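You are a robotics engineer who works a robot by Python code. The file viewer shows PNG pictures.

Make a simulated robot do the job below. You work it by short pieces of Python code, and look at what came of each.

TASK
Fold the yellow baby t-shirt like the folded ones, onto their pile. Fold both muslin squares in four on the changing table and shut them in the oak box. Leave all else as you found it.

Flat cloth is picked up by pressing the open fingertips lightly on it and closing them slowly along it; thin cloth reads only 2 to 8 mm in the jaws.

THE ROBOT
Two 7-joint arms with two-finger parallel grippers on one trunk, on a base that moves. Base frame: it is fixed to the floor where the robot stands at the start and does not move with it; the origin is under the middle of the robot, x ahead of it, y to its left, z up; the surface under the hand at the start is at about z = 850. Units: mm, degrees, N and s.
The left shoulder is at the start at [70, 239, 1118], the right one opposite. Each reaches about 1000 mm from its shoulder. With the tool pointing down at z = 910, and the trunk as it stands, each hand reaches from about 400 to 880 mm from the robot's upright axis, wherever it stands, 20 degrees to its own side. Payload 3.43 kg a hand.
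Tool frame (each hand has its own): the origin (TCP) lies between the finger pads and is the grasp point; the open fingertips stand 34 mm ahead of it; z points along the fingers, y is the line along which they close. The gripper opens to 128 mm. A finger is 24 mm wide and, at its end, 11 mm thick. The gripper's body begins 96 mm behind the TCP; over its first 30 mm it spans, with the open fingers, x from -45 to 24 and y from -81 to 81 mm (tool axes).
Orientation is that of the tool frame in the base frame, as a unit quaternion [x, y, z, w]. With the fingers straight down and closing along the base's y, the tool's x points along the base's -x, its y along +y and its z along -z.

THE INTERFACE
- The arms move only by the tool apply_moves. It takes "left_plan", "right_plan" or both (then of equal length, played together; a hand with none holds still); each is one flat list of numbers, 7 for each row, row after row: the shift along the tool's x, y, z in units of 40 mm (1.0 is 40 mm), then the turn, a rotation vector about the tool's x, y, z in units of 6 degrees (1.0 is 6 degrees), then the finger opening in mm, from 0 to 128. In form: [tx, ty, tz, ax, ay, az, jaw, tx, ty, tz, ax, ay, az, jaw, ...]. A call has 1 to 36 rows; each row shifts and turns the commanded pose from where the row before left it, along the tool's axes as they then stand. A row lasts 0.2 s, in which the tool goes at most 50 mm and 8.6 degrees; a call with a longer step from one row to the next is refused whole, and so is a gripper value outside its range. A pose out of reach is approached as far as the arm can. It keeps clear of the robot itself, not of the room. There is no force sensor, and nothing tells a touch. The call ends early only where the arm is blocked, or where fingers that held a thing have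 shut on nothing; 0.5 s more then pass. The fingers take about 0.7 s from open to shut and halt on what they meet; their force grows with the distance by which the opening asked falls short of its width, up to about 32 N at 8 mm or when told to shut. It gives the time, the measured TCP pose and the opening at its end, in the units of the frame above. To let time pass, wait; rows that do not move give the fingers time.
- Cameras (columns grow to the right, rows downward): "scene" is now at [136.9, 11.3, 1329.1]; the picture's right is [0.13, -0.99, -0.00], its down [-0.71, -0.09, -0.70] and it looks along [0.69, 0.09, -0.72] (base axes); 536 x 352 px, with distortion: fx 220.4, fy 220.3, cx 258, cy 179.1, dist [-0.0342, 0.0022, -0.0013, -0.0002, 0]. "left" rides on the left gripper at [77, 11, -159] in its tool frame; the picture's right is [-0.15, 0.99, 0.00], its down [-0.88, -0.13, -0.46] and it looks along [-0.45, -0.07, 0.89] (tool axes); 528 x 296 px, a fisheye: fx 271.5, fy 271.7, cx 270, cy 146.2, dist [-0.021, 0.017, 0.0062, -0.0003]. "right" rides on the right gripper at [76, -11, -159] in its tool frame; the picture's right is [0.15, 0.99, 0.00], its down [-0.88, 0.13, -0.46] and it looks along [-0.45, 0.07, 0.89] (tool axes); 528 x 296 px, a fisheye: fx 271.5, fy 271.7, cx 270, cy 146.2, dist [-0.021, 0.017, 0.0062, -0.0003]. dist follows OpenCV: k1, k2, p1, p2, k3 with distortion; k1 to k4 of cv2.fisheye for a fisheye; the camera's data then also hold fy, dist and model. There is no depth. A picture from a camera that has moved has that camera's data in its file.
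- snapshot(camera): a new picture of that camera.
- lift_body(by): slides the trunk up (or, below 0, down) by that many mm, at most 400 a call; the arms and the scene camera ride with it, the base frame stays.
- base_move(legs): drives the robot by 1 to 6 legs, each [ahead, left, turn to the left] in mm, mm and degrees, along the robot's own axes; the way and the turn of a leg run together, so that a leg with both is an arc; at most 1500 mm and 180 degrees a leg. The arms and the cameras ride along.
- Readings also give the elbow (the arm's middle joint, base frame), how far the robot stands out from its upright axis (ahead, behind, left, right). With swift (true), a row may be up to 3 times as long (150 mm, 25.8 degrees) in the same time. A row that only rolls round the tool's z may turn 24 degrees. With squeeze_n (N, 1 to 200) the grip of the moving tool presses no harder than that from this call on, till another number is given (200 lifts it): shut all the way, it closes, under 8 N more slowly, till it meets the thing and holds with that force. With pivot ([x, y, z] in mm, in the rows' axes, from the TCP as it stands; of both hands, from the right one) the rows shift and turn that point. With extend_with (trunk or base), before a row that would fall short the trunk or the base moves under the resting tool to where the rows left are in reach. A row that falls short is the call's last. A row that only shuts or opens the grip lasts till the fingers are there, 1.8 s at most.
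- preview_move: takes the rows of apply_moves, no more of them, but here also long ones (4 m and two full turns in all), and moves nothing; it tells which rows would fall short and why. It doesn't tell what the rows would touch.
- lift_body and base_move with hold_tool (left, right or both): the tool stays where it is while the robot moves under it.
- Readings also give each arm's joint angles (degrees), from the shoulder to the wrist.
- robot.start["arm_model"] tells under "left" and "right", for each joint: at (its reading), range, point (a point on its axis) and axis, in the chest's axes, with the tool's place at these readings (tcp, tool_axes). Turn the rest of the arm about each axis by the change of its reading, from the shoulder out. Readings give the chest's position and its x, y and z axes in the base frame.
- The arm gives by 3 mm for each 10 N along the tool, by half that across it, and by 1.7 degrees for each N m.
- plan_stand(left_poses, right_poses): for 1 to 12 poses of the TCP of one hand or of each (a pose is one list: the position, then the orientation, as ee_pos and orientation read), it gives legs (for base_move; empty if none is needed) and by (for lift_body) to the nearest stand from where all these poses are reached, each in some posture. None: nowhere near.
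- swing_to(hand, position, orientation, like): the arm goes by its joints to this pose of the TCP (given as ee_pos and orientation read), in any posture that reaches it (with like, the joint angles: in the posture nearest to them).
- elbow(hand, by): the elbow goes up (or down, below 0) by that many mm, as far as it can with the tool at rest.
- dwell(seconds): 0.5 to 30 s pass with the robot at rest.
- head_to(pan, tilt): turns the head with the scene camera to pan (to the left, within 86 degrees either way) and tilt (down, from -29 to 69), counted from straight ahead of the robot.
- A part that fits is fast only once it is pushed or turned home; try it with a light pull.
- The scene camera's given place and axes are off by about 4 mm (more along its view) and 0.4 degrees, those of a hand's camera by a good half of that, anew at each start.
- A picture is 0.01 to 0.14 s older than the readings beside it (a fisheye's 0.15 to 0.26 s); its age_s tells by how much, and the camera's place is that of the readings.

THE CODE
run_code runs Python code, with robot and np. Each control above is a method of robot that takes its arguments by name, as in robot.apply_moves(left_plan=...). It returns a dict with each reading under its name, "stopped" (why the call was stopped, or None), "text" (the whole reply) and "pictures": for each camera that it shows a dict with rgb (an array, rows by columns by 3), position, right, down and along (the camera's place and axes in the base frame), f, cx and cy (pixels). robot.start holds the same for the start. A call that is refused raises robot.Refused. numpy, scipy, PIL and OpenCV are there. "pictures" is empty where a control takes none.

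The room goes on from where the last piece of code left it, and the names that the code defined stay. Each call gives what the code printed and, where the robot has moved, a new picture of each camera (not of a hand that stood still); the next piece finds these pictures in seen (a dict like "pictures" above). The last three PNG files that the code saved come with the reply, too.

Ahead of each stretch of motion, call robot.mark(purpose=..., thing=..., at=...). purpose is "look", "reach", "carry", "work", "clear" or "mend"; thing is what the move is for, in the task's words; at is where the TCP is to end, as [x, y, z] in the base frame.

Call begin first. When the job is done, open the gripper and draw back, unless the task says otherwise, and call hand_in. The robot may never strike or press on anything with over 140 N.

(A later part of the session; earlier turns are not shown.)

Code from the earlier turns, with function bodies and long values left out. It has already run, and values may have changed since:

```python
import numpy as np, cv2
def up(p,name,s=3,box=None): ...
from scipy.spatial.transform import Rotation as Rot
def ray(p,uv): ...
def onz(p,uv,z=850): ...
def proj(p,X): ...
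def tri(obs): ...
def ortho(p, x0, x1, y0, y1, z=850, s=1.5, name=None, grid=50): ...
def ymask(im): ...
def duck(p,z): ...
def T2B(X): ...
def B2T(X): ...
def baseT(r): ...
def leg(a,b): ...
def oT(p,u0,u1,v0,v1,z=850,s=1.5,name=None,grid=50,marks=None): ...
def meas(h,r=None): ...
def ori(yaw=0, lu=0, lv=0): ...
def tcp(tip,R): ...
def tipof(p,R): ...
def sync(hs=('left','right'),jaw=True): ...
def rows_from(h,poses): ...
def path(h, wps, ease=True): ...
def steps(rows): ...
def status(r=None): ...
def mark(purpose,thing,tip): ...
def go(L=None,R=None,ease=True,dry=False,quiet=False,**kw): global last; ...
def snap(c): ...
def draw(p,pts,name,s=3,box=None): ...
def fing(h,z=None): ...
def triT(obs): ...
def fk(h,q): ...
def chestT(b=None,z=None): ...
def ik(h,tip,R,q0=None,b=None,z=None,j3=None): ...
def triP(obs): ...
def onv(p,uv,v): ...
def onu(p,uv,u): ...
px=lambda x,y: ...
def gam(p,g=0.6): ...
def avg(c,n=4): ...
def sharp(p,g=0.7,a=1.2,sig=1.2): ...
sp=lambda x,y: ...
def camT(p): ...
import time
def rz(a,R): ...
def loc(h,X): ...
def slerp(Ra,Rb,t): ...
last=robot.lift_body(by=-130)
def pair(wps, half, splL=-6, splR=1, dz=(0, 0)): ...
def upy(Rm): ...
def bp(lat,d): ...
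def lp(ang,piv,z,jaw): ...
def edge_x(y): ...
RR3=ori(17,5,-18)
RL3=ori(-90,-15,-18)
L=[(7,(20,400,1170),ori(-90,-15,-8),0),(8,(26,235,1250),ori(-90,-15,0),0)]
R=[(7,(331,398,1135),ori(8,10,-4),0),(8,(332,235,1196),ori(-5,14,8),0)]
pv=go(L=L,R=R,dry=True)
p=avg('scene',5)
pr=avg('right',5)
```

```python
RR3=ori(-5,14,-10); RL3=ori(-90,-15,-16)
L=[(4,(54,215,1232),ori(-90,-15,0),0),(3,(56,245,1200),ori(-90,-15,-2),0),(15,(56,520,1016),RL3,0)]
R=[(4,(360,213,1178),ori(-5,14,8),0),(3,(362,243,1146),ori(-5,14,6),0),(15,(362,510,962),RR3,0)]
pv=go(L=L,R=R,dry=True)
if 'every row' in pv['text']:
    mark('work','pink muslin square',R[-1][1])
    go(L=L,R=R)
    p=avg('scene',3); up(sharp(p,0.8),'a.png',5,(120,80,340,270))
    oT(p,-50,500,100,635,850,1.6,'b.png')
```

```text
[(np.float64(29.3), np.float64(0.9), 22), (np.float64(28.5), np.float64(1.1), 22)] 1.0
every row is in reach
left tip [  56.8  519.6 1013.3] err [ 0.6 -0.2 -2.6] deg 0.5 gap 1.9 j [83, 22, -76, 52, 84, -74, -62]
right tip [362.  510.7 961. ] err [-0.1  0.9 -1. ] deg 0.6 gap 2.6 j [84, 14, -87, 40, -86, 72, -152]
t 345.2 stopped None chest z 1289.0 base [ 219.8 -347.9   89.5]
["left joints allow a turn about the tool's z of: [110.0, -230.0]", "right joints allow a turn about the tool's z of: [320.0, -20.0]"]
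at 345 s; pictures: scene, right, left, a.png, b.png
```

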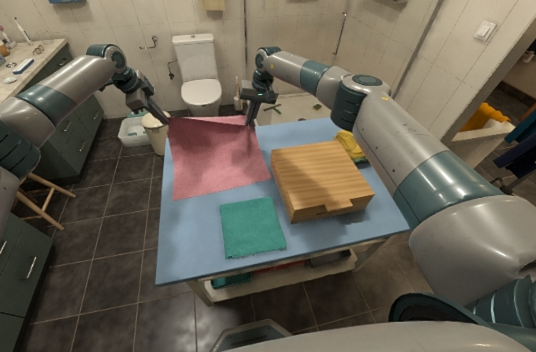

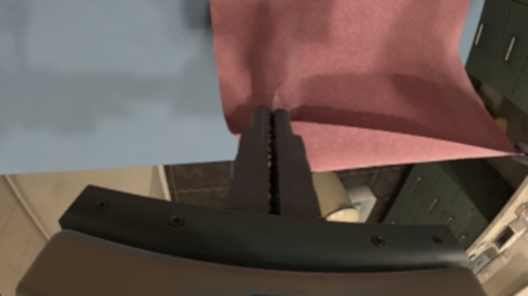

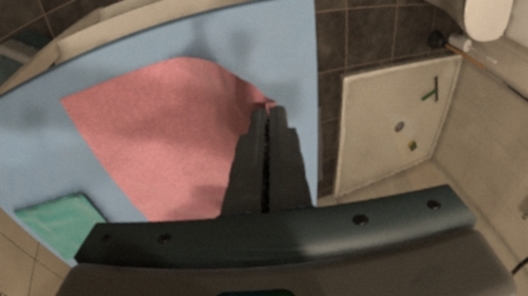

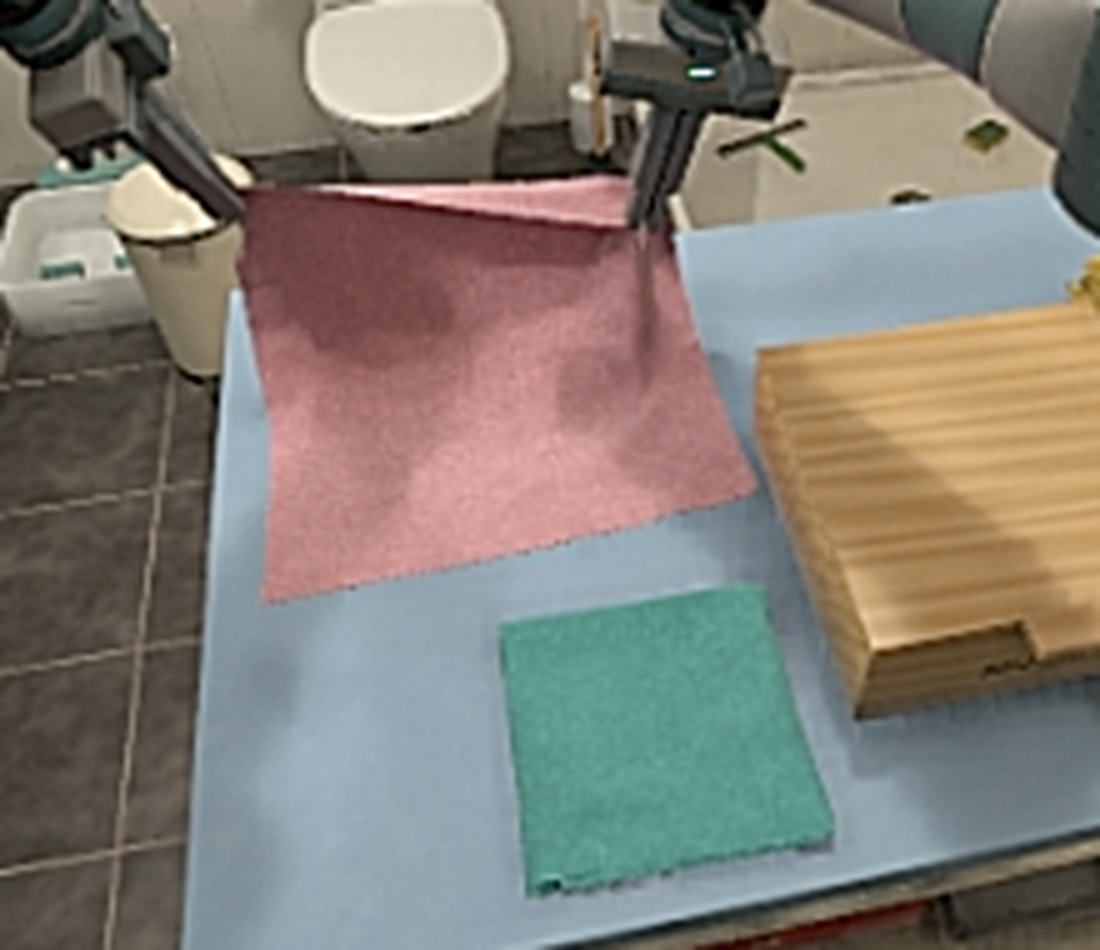

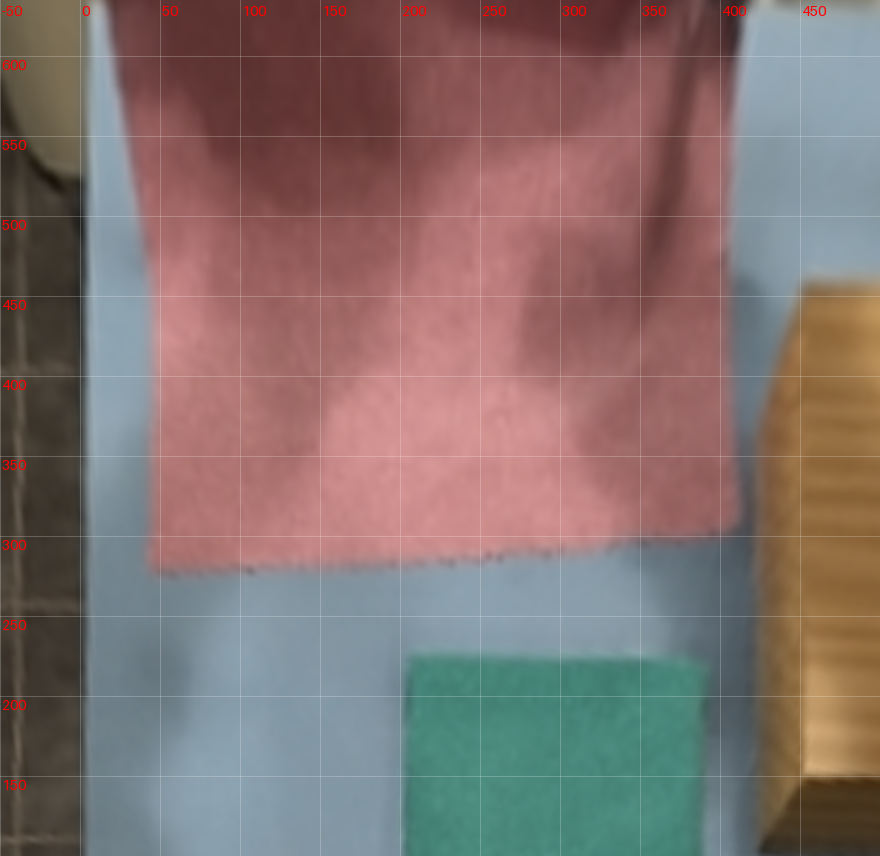

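```python
RLf=ori(-86,-12,-45); RRf=ori(34,0,-5)
L=[(4,(52,462,1022),ori(-89,-14,-22),0),(5,(52,372,958),ori(-87,-13,-35),0),(7,(54,277,868),RLf,0)]
R=[(4,(362,486,969),ori(5,10,-9),0),(5,(361,424,930),ori(20,5,-7),0),(7,(361,349,863),RRf,0)]
print(ik('right',R[-1][1],RRf))
pv=go(L=L,R=R,dry=True)
if 'every row' in pv['text']:
    mark('work','pink muslin square',R[-1][1])
    go(L=L,R=R)
    p=avg('scene',3); oT(p,-20,480,200,560,852,2,'a.png')
    pr=avg('right',4); pl=avg('left',4)
    oT(pr,230,440,270,510,853,3.5,'b.png',grid=20)
    oT(pl,10,230,250,490,853,3.5,'c.png',grid=20)
```

```text
([73, 25, -87, 79, -108, 81, -159], 0.0, [613.0, 105.0, 1178.0])
[(np.float64(26.5), np.float64(2.6), 16), (np.float64(18.9), np.float64(3.2), 16)] 1.0
every row is in reach
left tip [ 54.3 276.7 865.7] err [ 0.3 -0.2 -2.3] deg 0.5 gap 1.9 j [53, 48, -85, 123, 12, -65, 3]
right tip [361.3 348.5 863.5] err [-0.  -0.3  0.5] deg 0.6 gap 3.0 j [82, 25, -101, 81, -100, 73, -156]
t 349.9 stopped None chest z 1288.6 base [ 219.8 -347.9   89.5]
["left joints allow a turn about the tool's z of: [220.0, -260.0]", "right joints allow a turn about the tool's z of: [360.0, -10.0]"]
at 350 s; pictures: scene, right, left, a.png, b.png, c.png
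```

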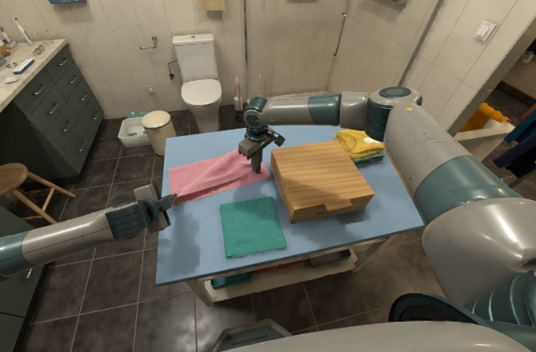

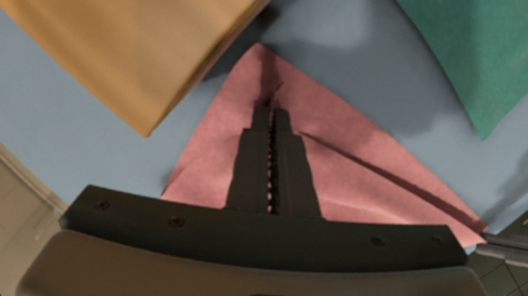

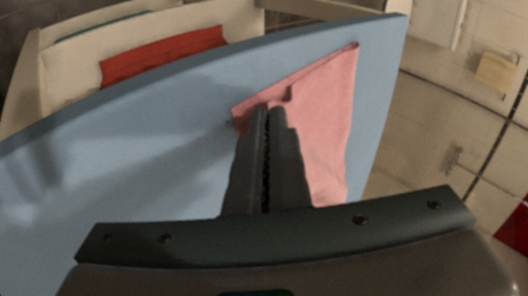

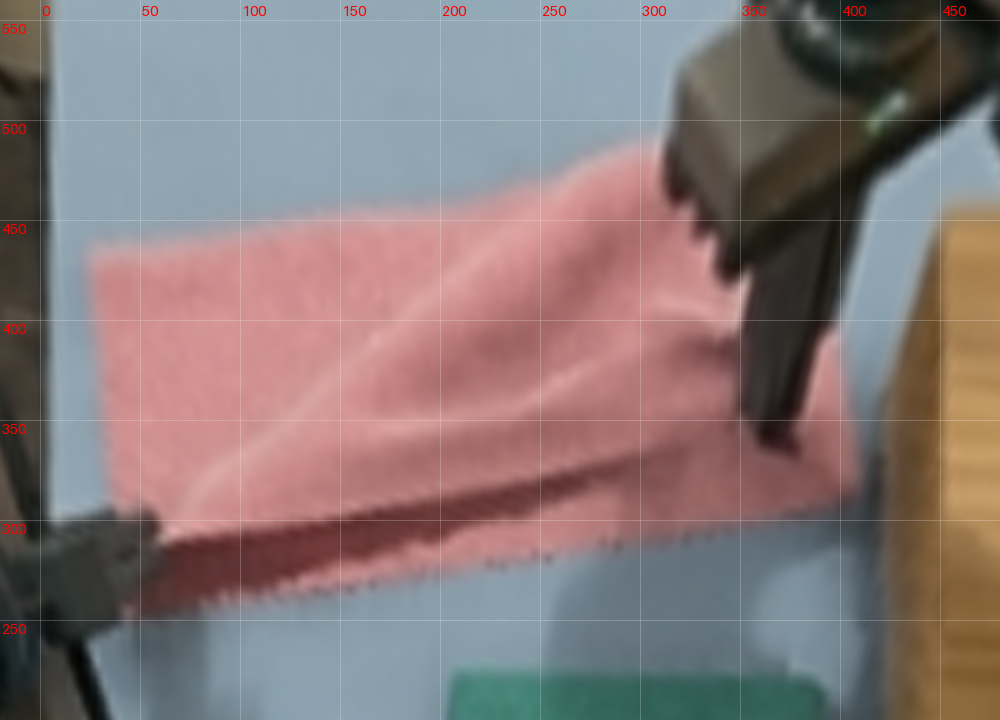

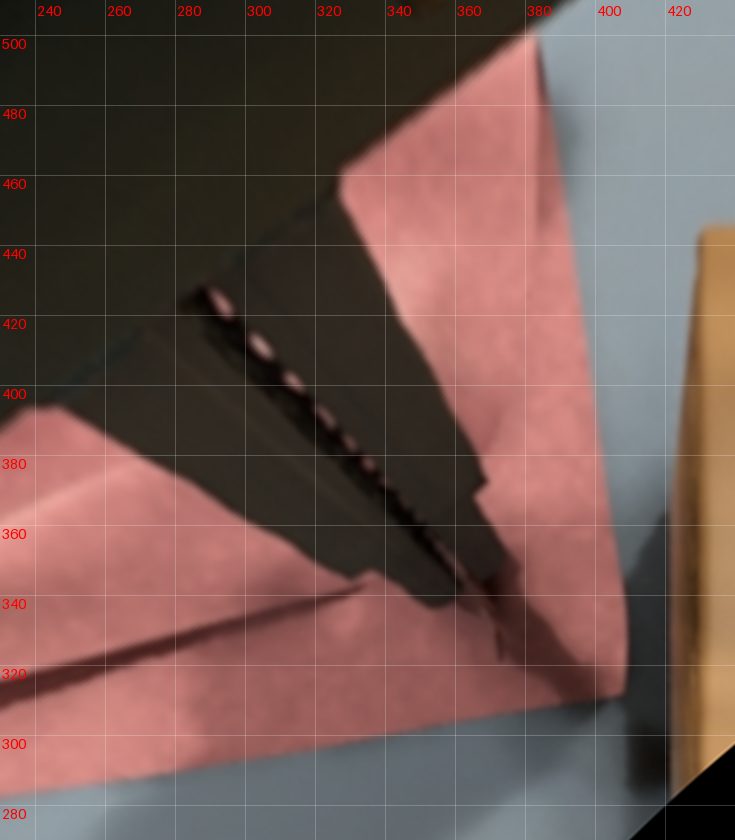

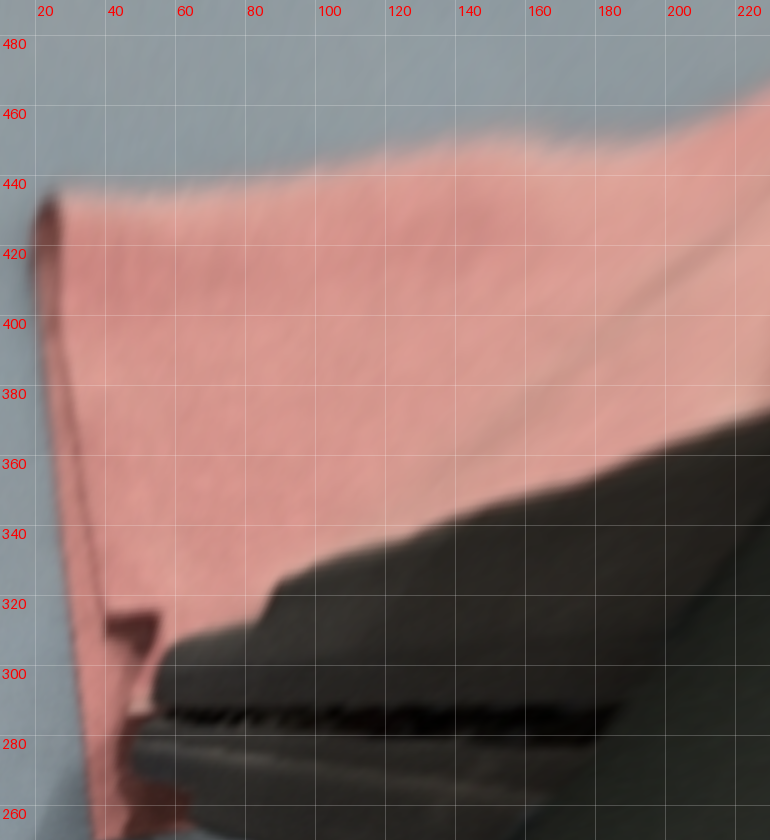

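```python
yl=upy(RLf)
pL=np.array([46,256,868.]); pR=np.array([353,340,862.])
mark('work','pink muslin square',pR)
go(L=[(4,pL,None,0)],R=[(4,pR,None,0)],quiet=True)
mark('clear','pink muslin square',(372,320,960))
go(L=[(3,pL+7*yl,None,15),(4,pL+7*yl+np.array([-4,-34,14]),None,15),(7,(40,190,980),ori(-50,-8,-20),46)],
   R=[(4,pR+np.array([10,-12,1]),None,50),(3,pR+np.array([12,-14,38]),None,50),(6,(365,330,975),ori(20,0,0),46)])
p=avg('scene',3); oT(p,-20,480,200,560,852,2,'a.png')
pr=avg('right',4); pl=avg('left',4)
oT(pr,150,440,250,520,853,3.2,'b.png',grid=20)
oT(pl,0,300,220,500,853,3,'c.png',grid=20)
```

```text
["left joints allow a turn about the tool's z of: [220.0, -260.0]", "right joints allow a turn about the tool's z of: [360.0, -10.0]"]
left tip [ 39.9 189.5 979.1] err [-0.3 -0.4 -0.8] deg 0.4 gap 45.5 j [64, 49, -69, 133, 61, -90, 28]
right tip [365.1 330.4 975.7] err [-0.1  0.6  0.7] deg 0.5 gap 46.6 j [90, 27, -96, 84, -90, 84, -143]
t 354.4 stopped None chest z 1288.8 base [ 219.8 -347.9   89.5]
["left joints allow a turn about the tool's z of: [210.0, -160.0]", "right joints allow a turn about the tool's z of: [310.0, -20.0]"]
at 354 s; pictures: scene, right, left, a.png, b.png, c.png
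```

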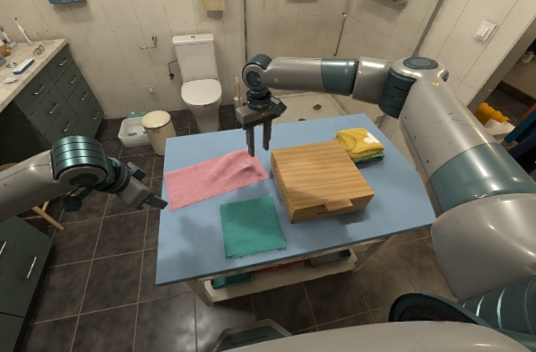

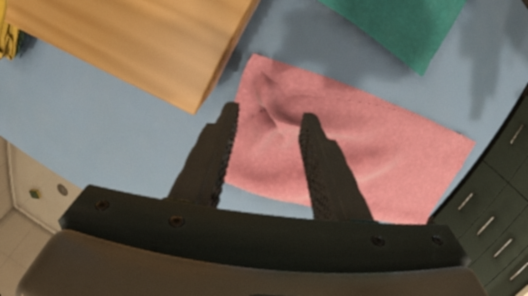

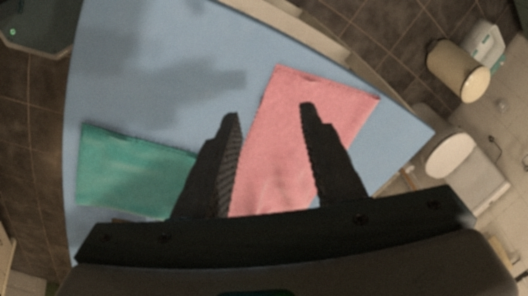

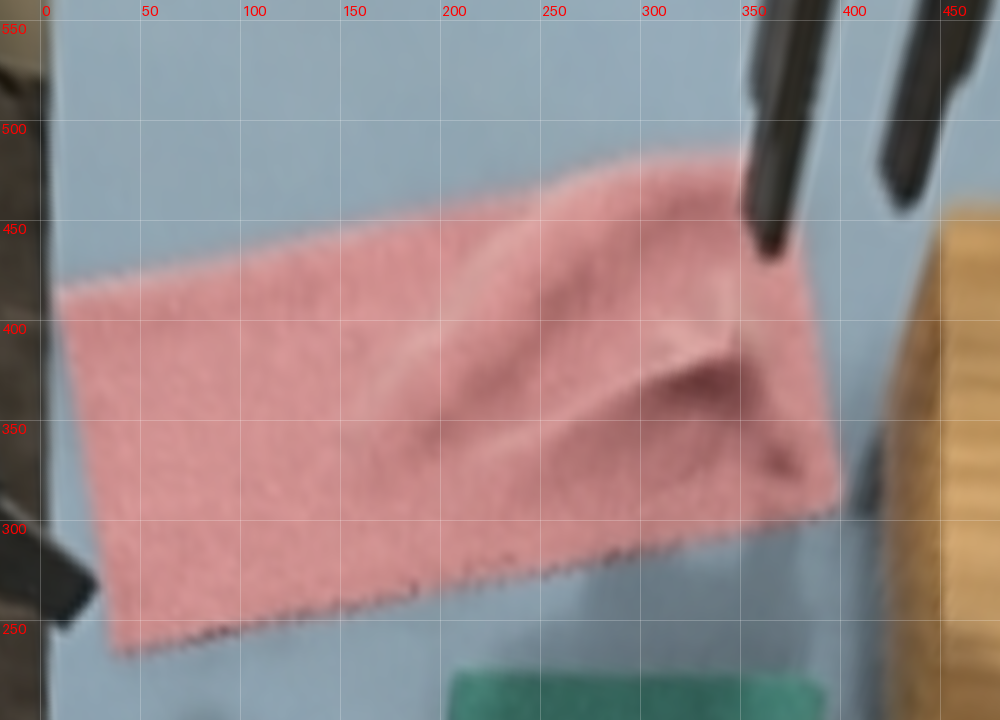

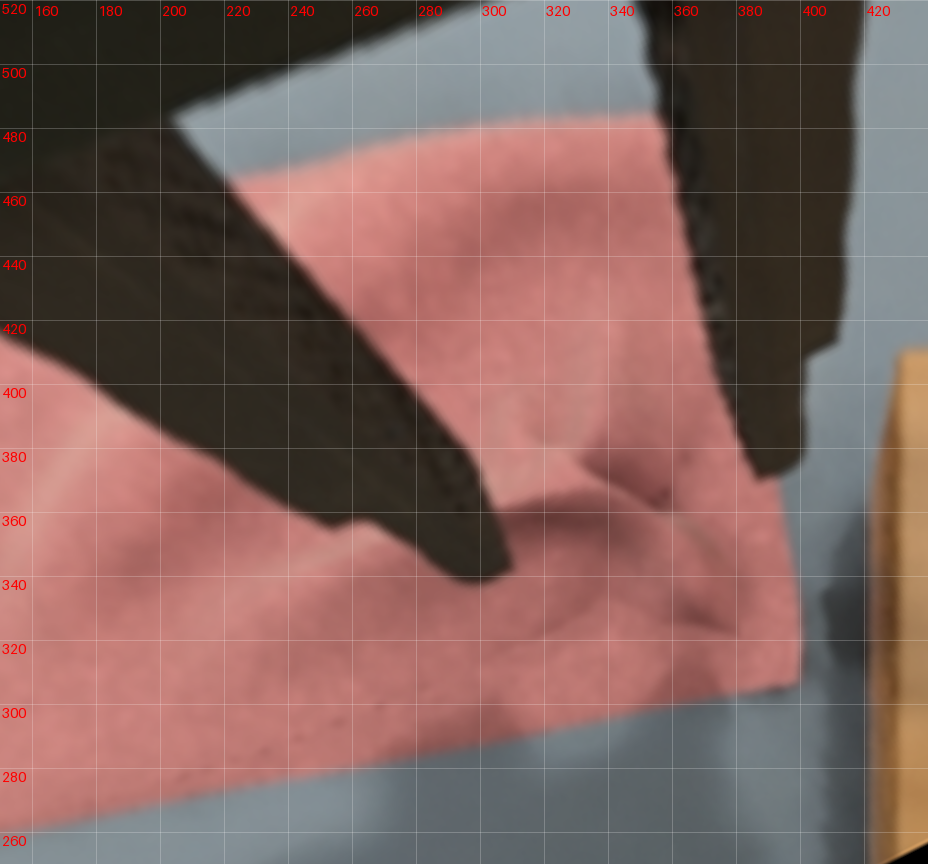

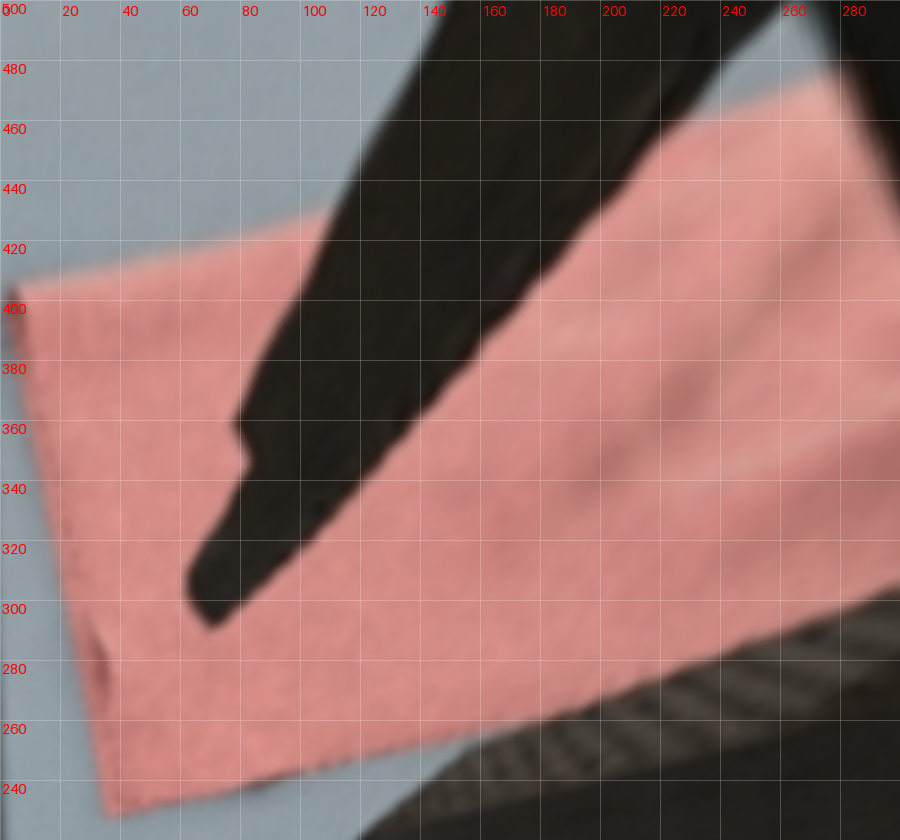

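```python
oT(sharp(pr,1.3,a=2),170,420,250,400,854,4.4,'a.png',grid=20)
RN=rz(11,ori(0,0,-7)); RF=rz(11,ori(0,0,0))
pN=np.array([213.5,289,853.]); pF=np.array([188,430,852.])
for z in (1289,1230,1200):
    print(z,ik('right',pF,RF,z=z),ik('left',pN,RN,z=z))
print(onz(camT(pr),[(251,54),(474,140),(427,224),(225,181)],854).round(0), onz(camT(pl),[(279,64),(380,98)],854).round(0))
```

```text
1289 ([77, -17, -96, 10, -90, 76, -164], 7.6, [310.0, 111.0, 1196.0]) ([59, 12, -69, 86, 51, -98, 76], 0.0, [-74.0, 94.0, 1080.0])
1230 ([82, -17, -96, 10, -88, 81, -164], 0.7, [308.0, 116.0, 1170.0]) ([64, 13, -69, 89, 57, -102, 79], 0.0, [-79.0, 111.0, 1057.0])
1200 ([84, -13, -96, 19, -87, 83, -159], 0.0, [337.0, 129.0, 1159.0]) ([67, 13, -69, 90, 60, -104, 80], 0.0, [-80.0, 120.0, 1047.0])
[[401. 309. 854.]
 [ 42. 236. 854.]
 [ -6. 405. 854.]
 [354. 482. 854.]] [[ 35. 231. 854.]
 [  3. 402. 854.]]
at 354 s; pictures: a.png
```

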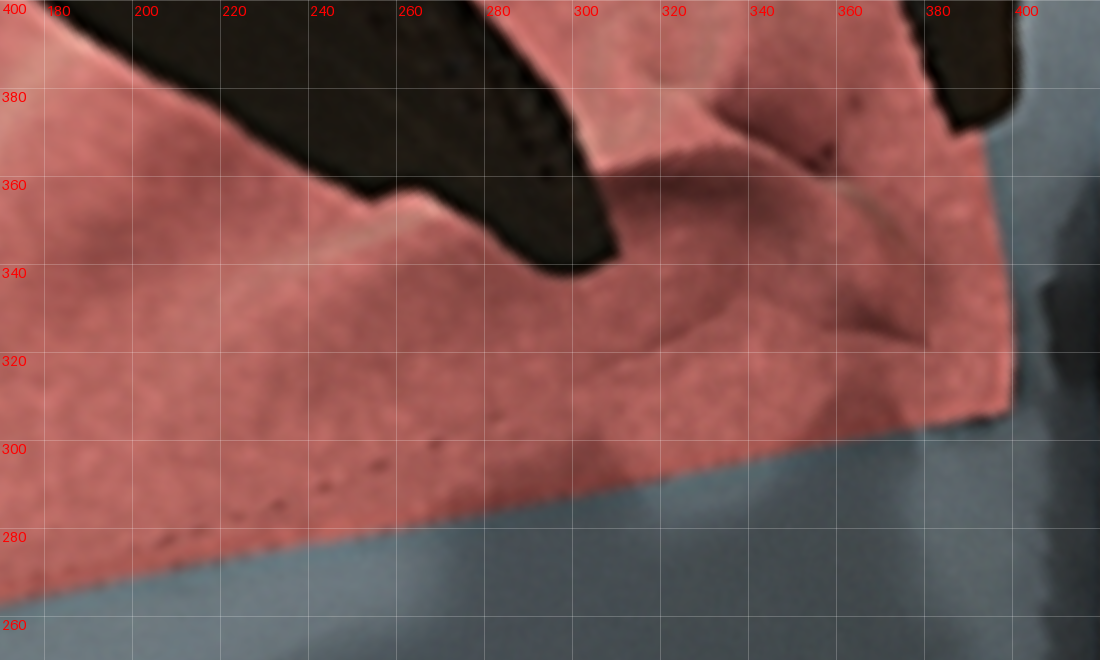

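```python
RF=rz(11,ori(-180,0,0)); RN=rz(11,ori(-180,0,-7))
pN=np.array([214,290,853.]); pF=np.array([188,427.5,852.])
print(ik('left',pF,RF),ik('right',pN,RN,q0=[80,30,-95,95,-90,80,50]))
L=[(10,(105,350,965),ori(-105,-4,-6),46),(12,(184,426,905),RF,46),(3,pF+[0,0,30],RF,46),(4,pF,None,46)]
R=[(10,(338,305,968),ori(-62,0,-3),46),(12,(252,282,915),ori(-158,1,-7),46),(3,pN+[0,0,30],RN,46),(4,pN,None,46)]
pv=go(L=L,R=R,dry=True)
```

```text
([71, -2, -69, 33, 62, -86, -136], 0.0, [31.0, 131.0, 1164.0]) ([76, 13, -95, 85, -109, 78, 63], 0.0, [527.0, 130.0, 1182.0])
[(np.float64(24.4), np.float64(5.6), 29), (np.float64(20.4), np.float64(8.2), 29)] 1.0
every row is in reach
at 354 s; pictures: scene
```

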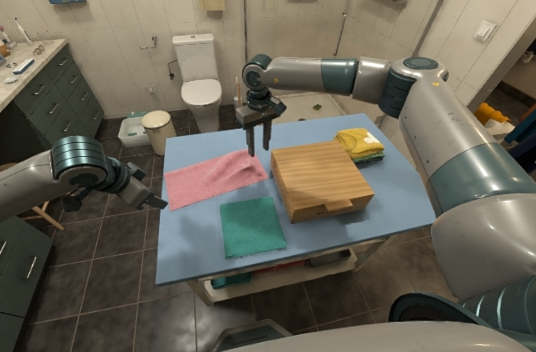

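```python
mark('reach','pink muslin square',pF)
go(L=L,R=R)
p=avg('scene',3); up(p,'a.png',4,(100,50,340,240))
```

```text
left tip [189.5 427.7 851.7] err [ 1.4  0.3 -0.3] deg 0.3 gap 45.5 j [75, 1, -83, 37, 75, -82, -132]
right tip [214.4 289.3 854.3] err [ 0.3 -0.6  1.4] deg 0.4 gap 46.6 j [77, 13, -97, 86, -108, 77, 65]
t 361.2 stopped None chest z 1288.4 base [ 219.8 -347.9   89.5]
["left joints allow a turn about the tool's z of: [40.0, -310.0]", "right joints allow a turn about the tool's z of: [140.0, -240.0]"]
at 361 s; pictures: scene, right, left, a.png
```

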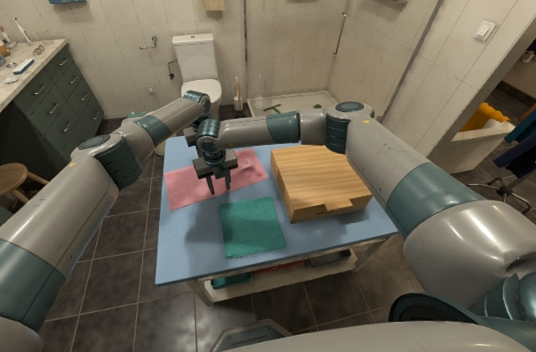

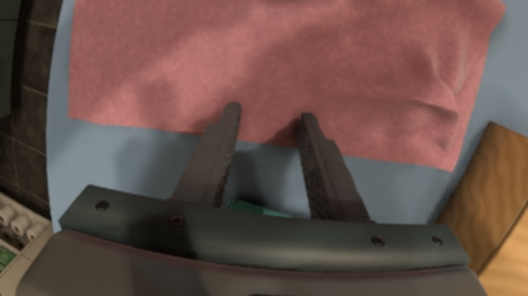

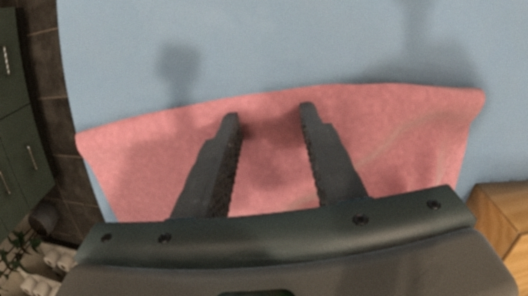

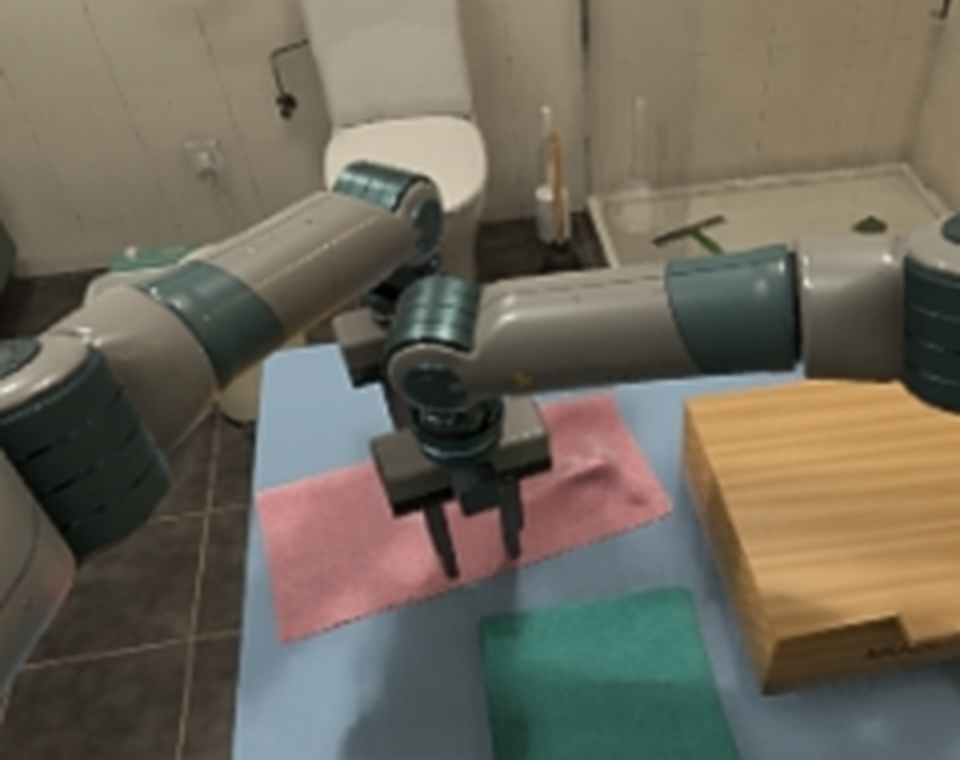

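```python
pl=seen['left']; pr=seen['right']
a=onz(camT(pl),[(76,135),(485,92)],856); b=onz(camT(pr),[(69,119),(453,170)],853)
print(a.round(0),np.linalg.norm(a[:,:2]-meas('left')[0][:2],axis=1).round(0)); print(b.round(0),np.linalg.norm(b[:,:2]-meas('right')[0][:2],axis=1).round(0))
mark('work','pink muslin square',pF)
go(L=[(1,pF+[-1,0,-2],None,46),(8,None,None,0),(1,None,None,0)],R=[(1,pN+[0,0,-1.3],None,46),(8,None,None,0),(1,None,None,0)])
if min(last['left_finger_gap'],last['right_finger_gap'])>1.5:
    L,R=pair([(4,(200,358,900),-79.3,0,0),(7,(185,320,1040),-70,0,0)],70,0,7)
    print(L[0][1],R[0][1],np.degrees((L[0][2].inv()*RF).magnitude()),np.degrees((R[0][2].inv()*RN).magnitude()))
    pv=go(L=L,R=R,dry=True)
    if 'every row' in pv['text']:
        mark('work','pink muslin square',R[-1][1])
        go(L=L,R=R)
        p=avg('scene',3); up(p,'a.png',5,(130,70,310,240))
```

```text
[[ 10. 411. 856.]
 [384. 471. 856.]] [180. 199.]
[[ 34. 232. 853.]
 [403. 306. 853.]] [189. 189.]
left tip [189.4 427.6 851.5] err [2.3 0.3 1.5] deg 0.4 gap 3.0 j [75, 1, -83, 37, 75, -82, -132]
right tip [214.5 289.2 854.1] err [ 0.4 -0.6  2.5] deg 0.3 gap 2.2 j [77, 13, -97, 86, -108, 77, 65]
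t 364.2 stopped None chest z 1288.4 base [ 219.9 -347.9   89.4]
["left joints allow a turn about the tool's z of: [40.0, -310.0]", "right joints allow a turn about the tool's z of: [140.0, -240.0]"]
[187.00333692 426.78289576 900.        ] [212.99666308 289.21710424 900.        ] 0.29999999999997384 0.2999999999999855
[(np.float64(28.4), np.float64(1.3), 11), (np.float64(27.6), np.float64(1.3), 11)] 1.0
every row is in reach
left tip [ 160.8  385.5 1038.1] err [-0.3 -0.1 -1.9] deg 0.4 gap 3.0 j [87, 14, -80, 66, 84, -97, -108]
right tip [ 208.9  254.3 1040.1] err [-0.2  0.1  0.2] deg 0.2 gap 2.2 j [92, 16, -89, 98, -95, 88, 63]
t 367.0 stopped None chest z 1288.9 base [ 219.8 -347.9   89.5]
["left joints allow a turn about the tool's z of: [60.0, -280.0]", "right joints allow a turn about the tool's z of: [110.0, -230.0]"]
at 368 s; pictures: scene, right, left, a.png
```

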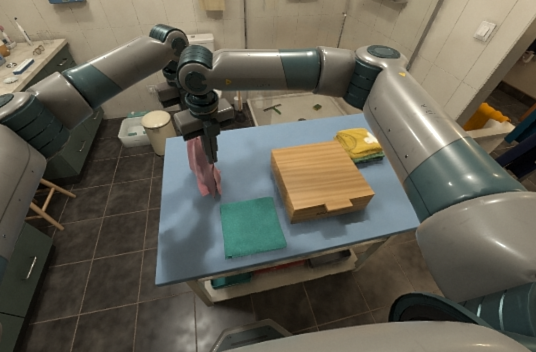

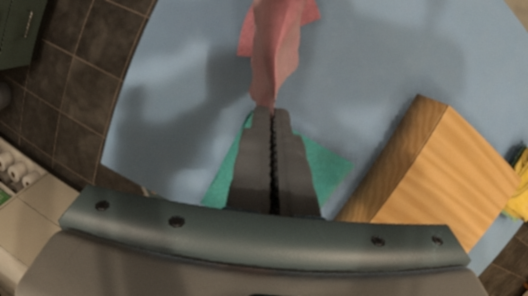

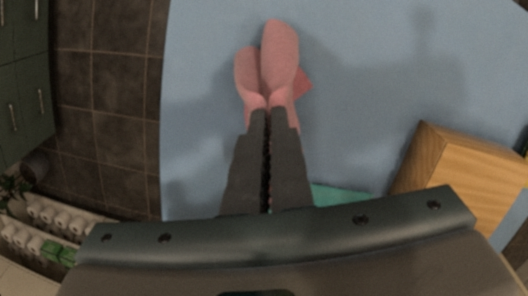

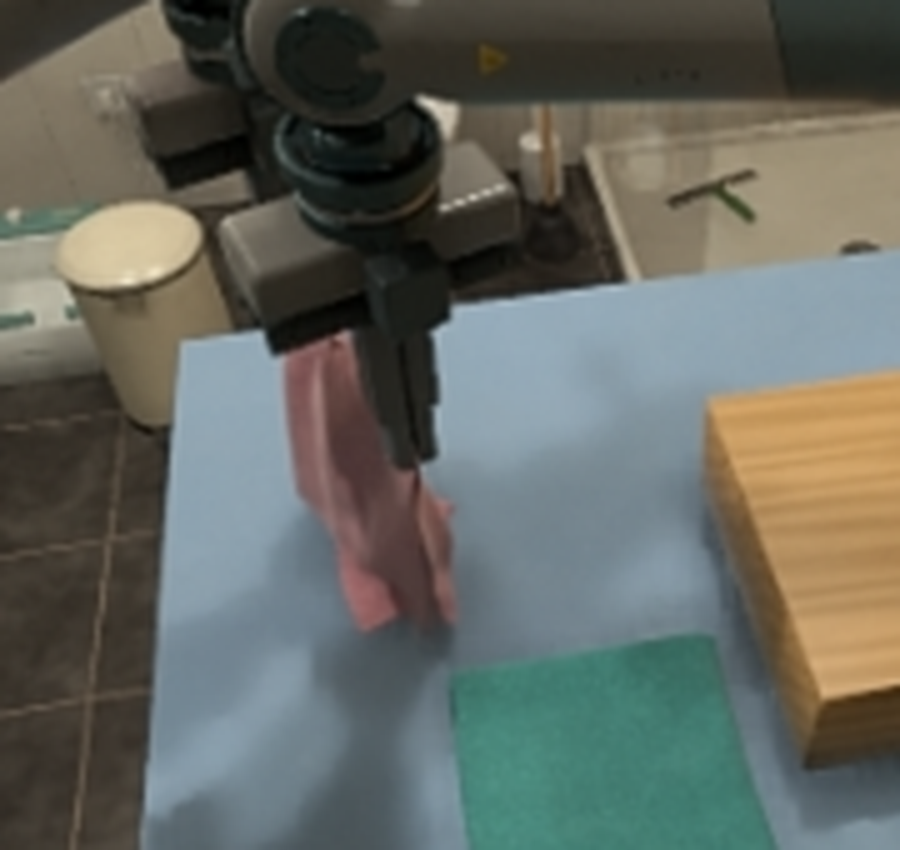

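```python
time.sleep(2)
p=avg('scene',8); pr=avg('right',6); pl=avg('left',6)
up(sharp(p,0.8),'a.png',13,(175,128,240,205))
up(sharp(pr,0.7),'b.png',7,(220,0,340,135))
up(sharp(pl,0.7),'c.png',7,(215,5,335,150))
```

```text
at 368 s; pictures: a.png, b.png, c.png
```

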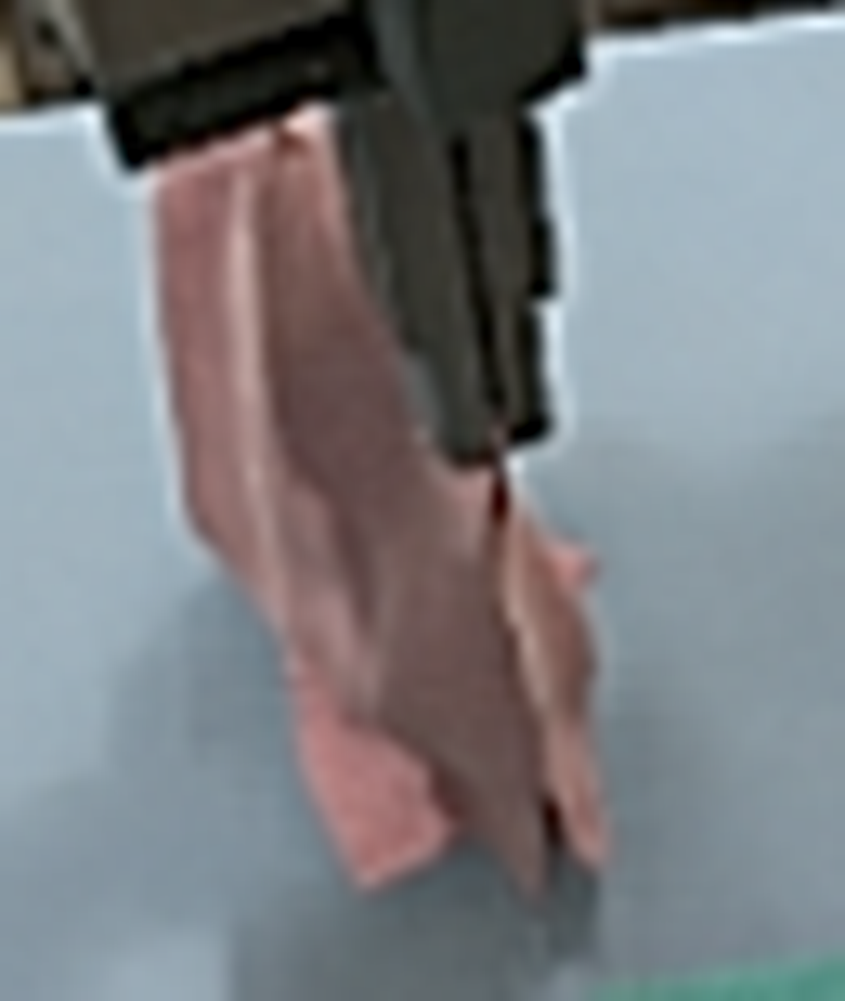

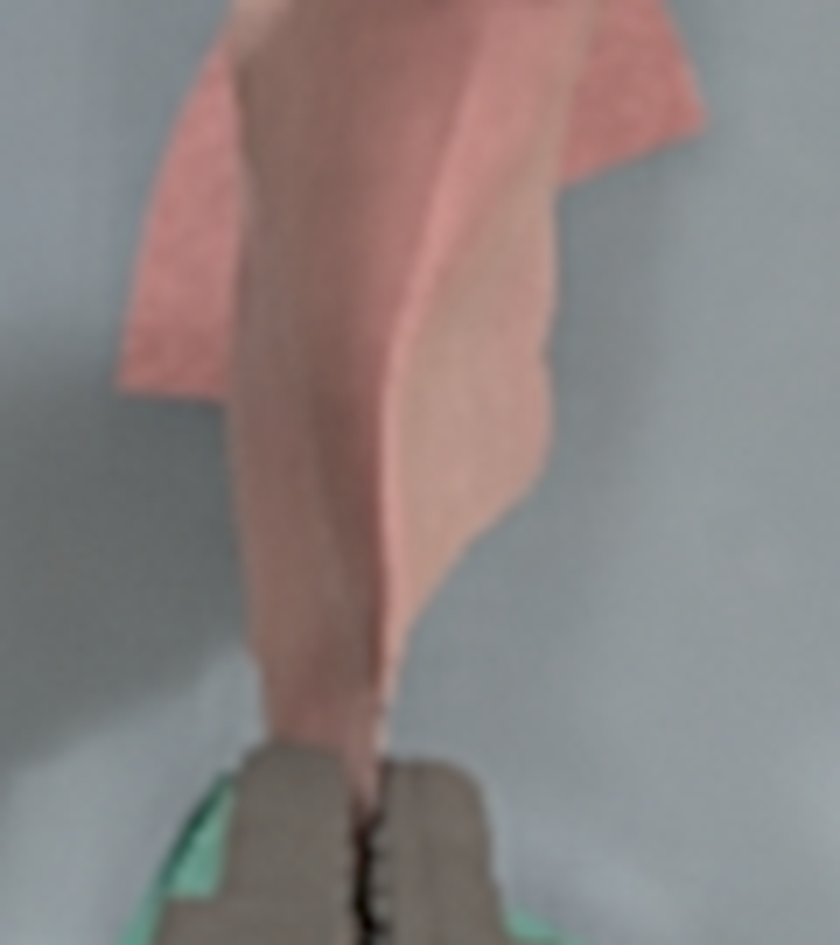

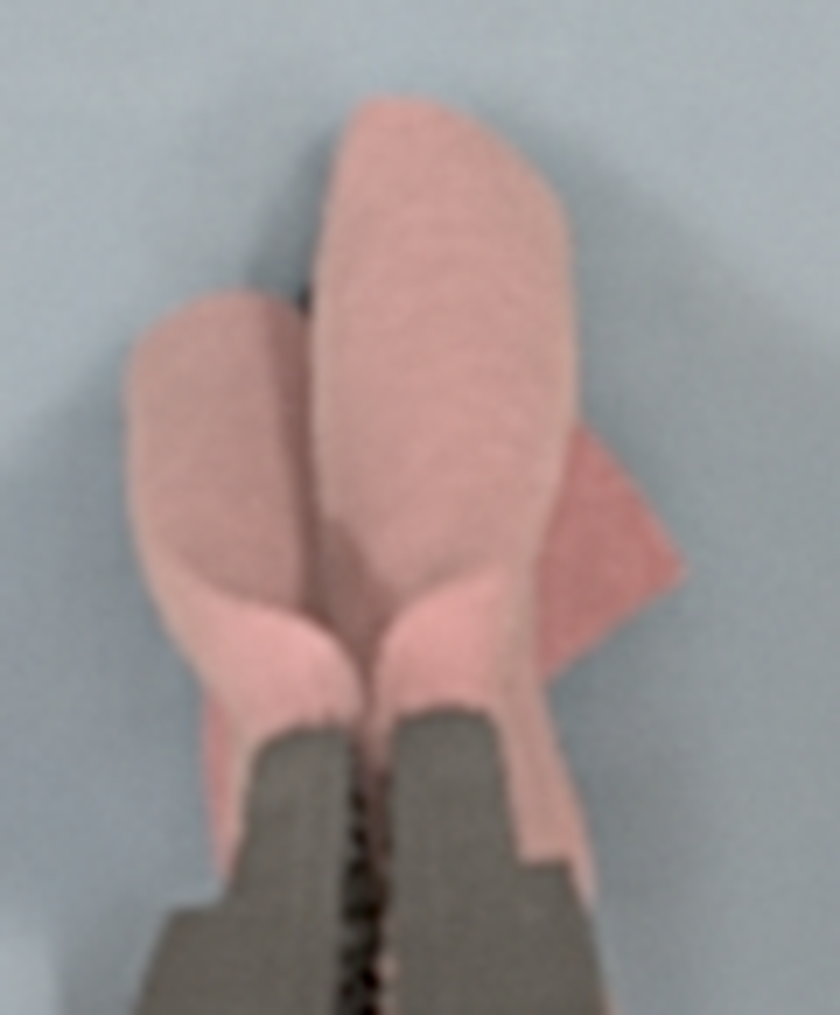

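```python
def rxx(a,R): return Rot.from_euler('x',a,degrees=True)*R
for ax,lu in ((-65,60),(-50,55),(-80,60)):
    Q=rxx(ax,ori(-180,lu)); print(ax,lu,Q.as_matrix().T.round(2).tolist(),ik('right',(270,220,1330),Q,q0=[100,40,-70,90,-60,80,130]))
for tip,Q in (((175,130,1210),rxx(-60,ori(-180,55))),((175,385,1020),rxx(-25,ori(-180,50))),((175,145,868),ori(-180,42))):
    print(tip,ik('right',tip,Q,q0=[90,30,-85,90,-80,70,100]))
RH=rxx(-65,ori(-180,60))
L=[(3,None,None,30),(4,(135,395,1085),rz(-65,ori(-90,-8)),40),(7,(70,320,1140),rz(-30,ori(-90,-45)),60),(8,(90,230,1170),rz(0,ori(-90,-72)),80)]
R=[(5,None,None,0),(7,(245,245,1160),rxx(-25,ori(-170,28)),0),(10,(270,220,1330),RH,0)]
pv=go(L=L,R=R,dry=True)
```

```text
-65 60 [[-0.0, 0.42, -0.91], [0.5, -0.78, -0.37], [-0.87, -0.45, -0.21]] ([87, 36, -70, 80, -22, 81, 89], 0.0, [693.0, 81.0, 1286.0])
-50 55 [[-0.0, 0.64, -0.77], [0.57, -0.63, -0.53], [-0.82, -0.44, -0.37]] ([91, 35, -70, 79, -28, 85, 80], 0.0, [683.0, 86.0, 1311.0])
-80 60 [[0.0, 0.17, -0.98], [0.5, -0.85, -0.15], [-0.87, -0.49, -0.09]] ([85, 36, -70, 78, -16, 81, 98], 0.0, [688.0, 83.0, 1267.0])
(175, 130, 1210) ([86, 35, -85, 99, -24, 60, 79], 0.0, [683.0, 86.0, 1269.0])
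(175, 385, 1020) ([80, 8, -85, 34, -44, 82, 29], 0.0, [493.0, 142.0, 1218.0])
(175, 145, 868) ([59, 34, -85, 111, -106, 47, 71], 0.0, [675.0, 38.0, 1098.0])
[(np.float64(20.3), np.float64(7.2), 22), (np.float64(23.3), np.float64(6.2), 22)] 1.0
every row is in reach
at 368 s; pictures: scene
```

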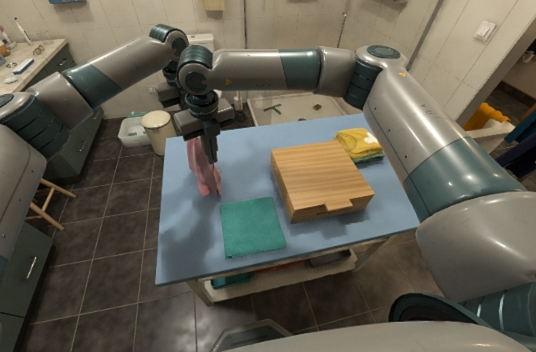

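```python
L=[(3,None,None,30),(4,(135,395,1085),rz(-65,ori(-90,-8)),40),(7,(65,330,1140),rz(-30,ori(-90,-45)),60),(8,(80,260,1175),rz(0,ori(-90,-72)),80)]
R=[(5,None,None,0),(7,(235,275,1165),rxx(-25,ori(-170,28)),0),(10,(262,255,1335),RH,0)]
pv=go(L=L,R=R,dry=True)
if 'every row' in pv['text']:
    mark('mend','pink muslin square',R[-1][1])
    go(L=L,R=R)
    time.sleep(2.3)
    p=avg('scene',4); pl=avg('left',4)
    up(sharp(p,0.7),'a.png',5,(150,20,320,220))
    up(sharp(pl,0.8),'b.png',4,(160,0,400,220))
```

```text
[(np.float64(20.1), np.float64(7.2), 22), (np.float64(24.4), np.float64(6.2), 22)] 1.0
every row is in reach
left tip [  79.   259.8 1173.7] err [-1.1 -0.1 -1.5] deg 0.5 gap 80.3 j [58, 52, -46, 98, 132, -65, -58]
right tip [ 260.2  255.7 1335. ] err [-1.9  0.9  0.1] deg 0.4 gap 2.6 j [85, 30, -62, 72, -28, 86, 92]
t 373.9 stopped None chest z 1288.7 base [ 219.8 -347.9   89.5]
["left joints allow a turn about the tool's z of: [130.0, -250.0]", "right joints allow a turn about the tool's z of: [120.0, -280.0]"]
at 376 s; pictures: scene, right, left, a.png, b.png
```

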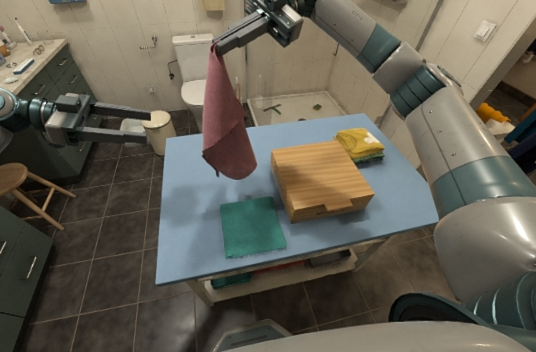

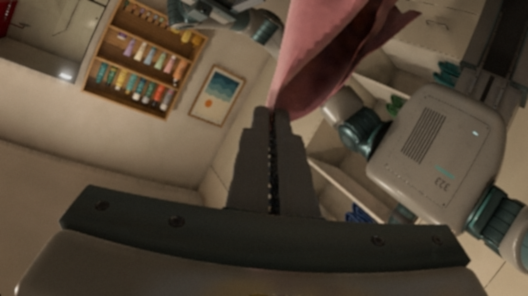

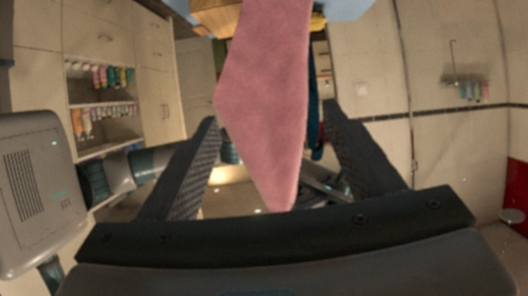

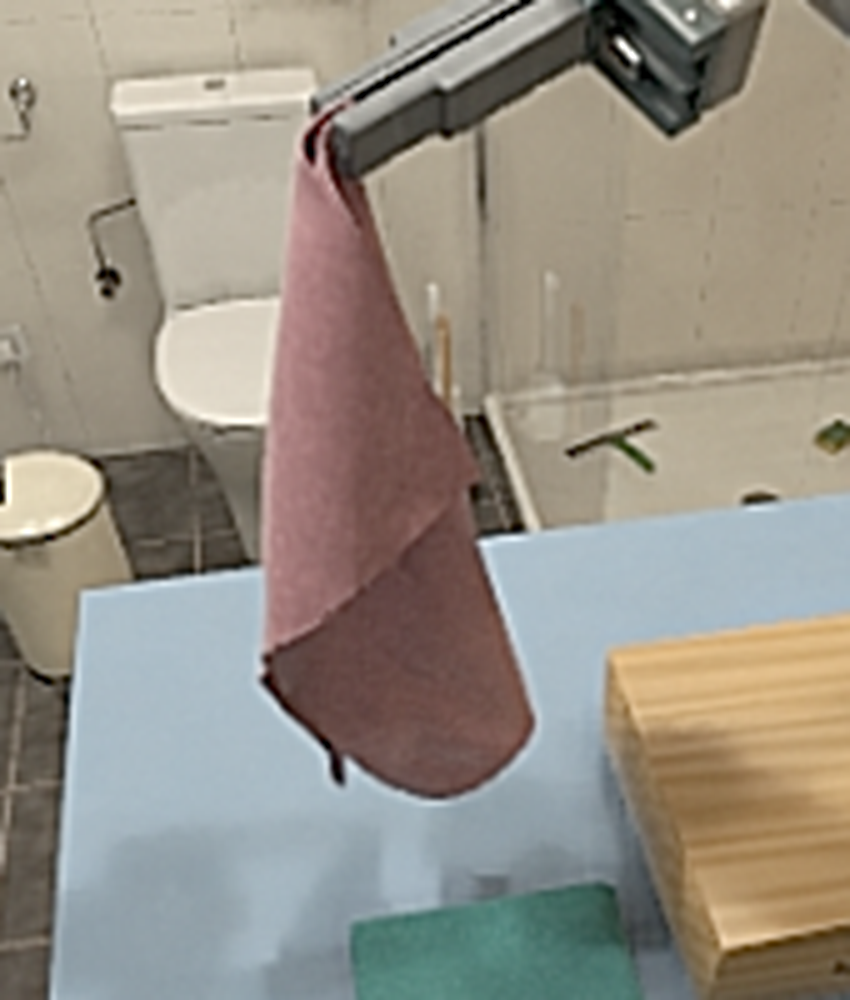

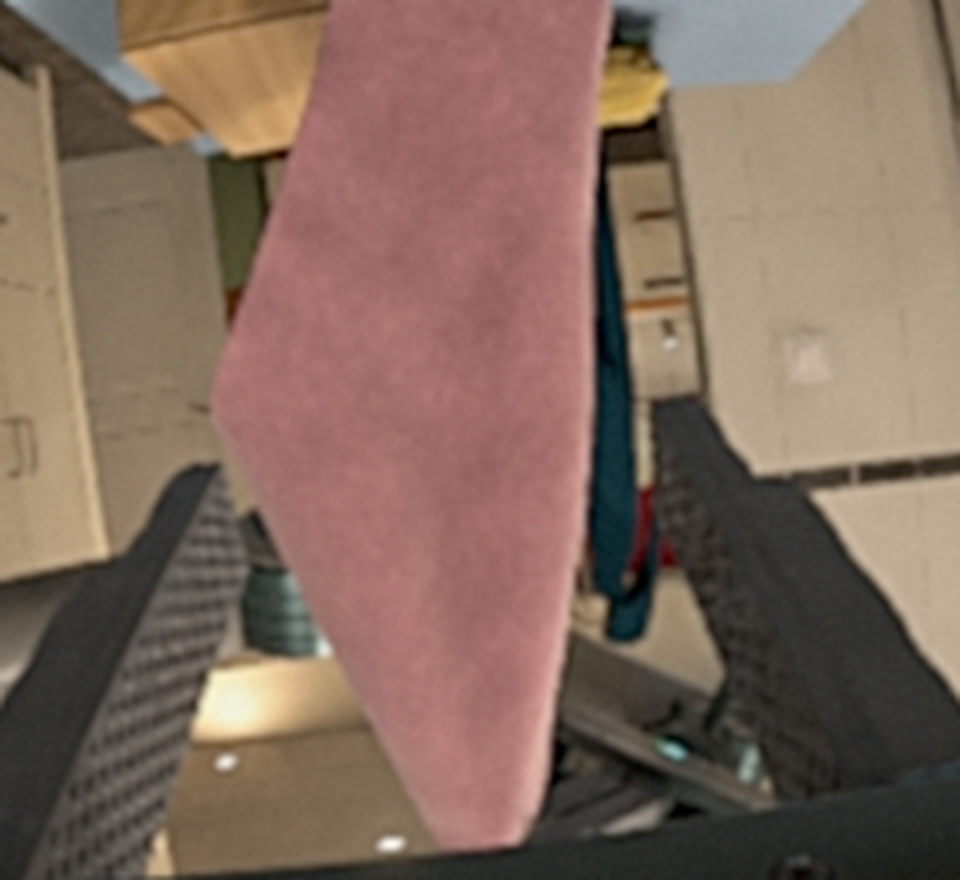

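```python
time.sleep(2)
p=avg('scene',8); pr=avg('right',6); pl=avg('left',4)
up(sharp(p,0.55),'a.png',10,(195,35,270,185))
up(sharp(pr,0.6),'b.png',6,(255,0,435,135))
print(triP([(p,(245,116)),(pr,(421,13.5))]))
```

```text
(array([ 307.1,  216.2, 1198.1]), [array([-0.2, -0.1]), array([0.6, 0.1])])
at 376 s; pictures: a.png, b.png
```

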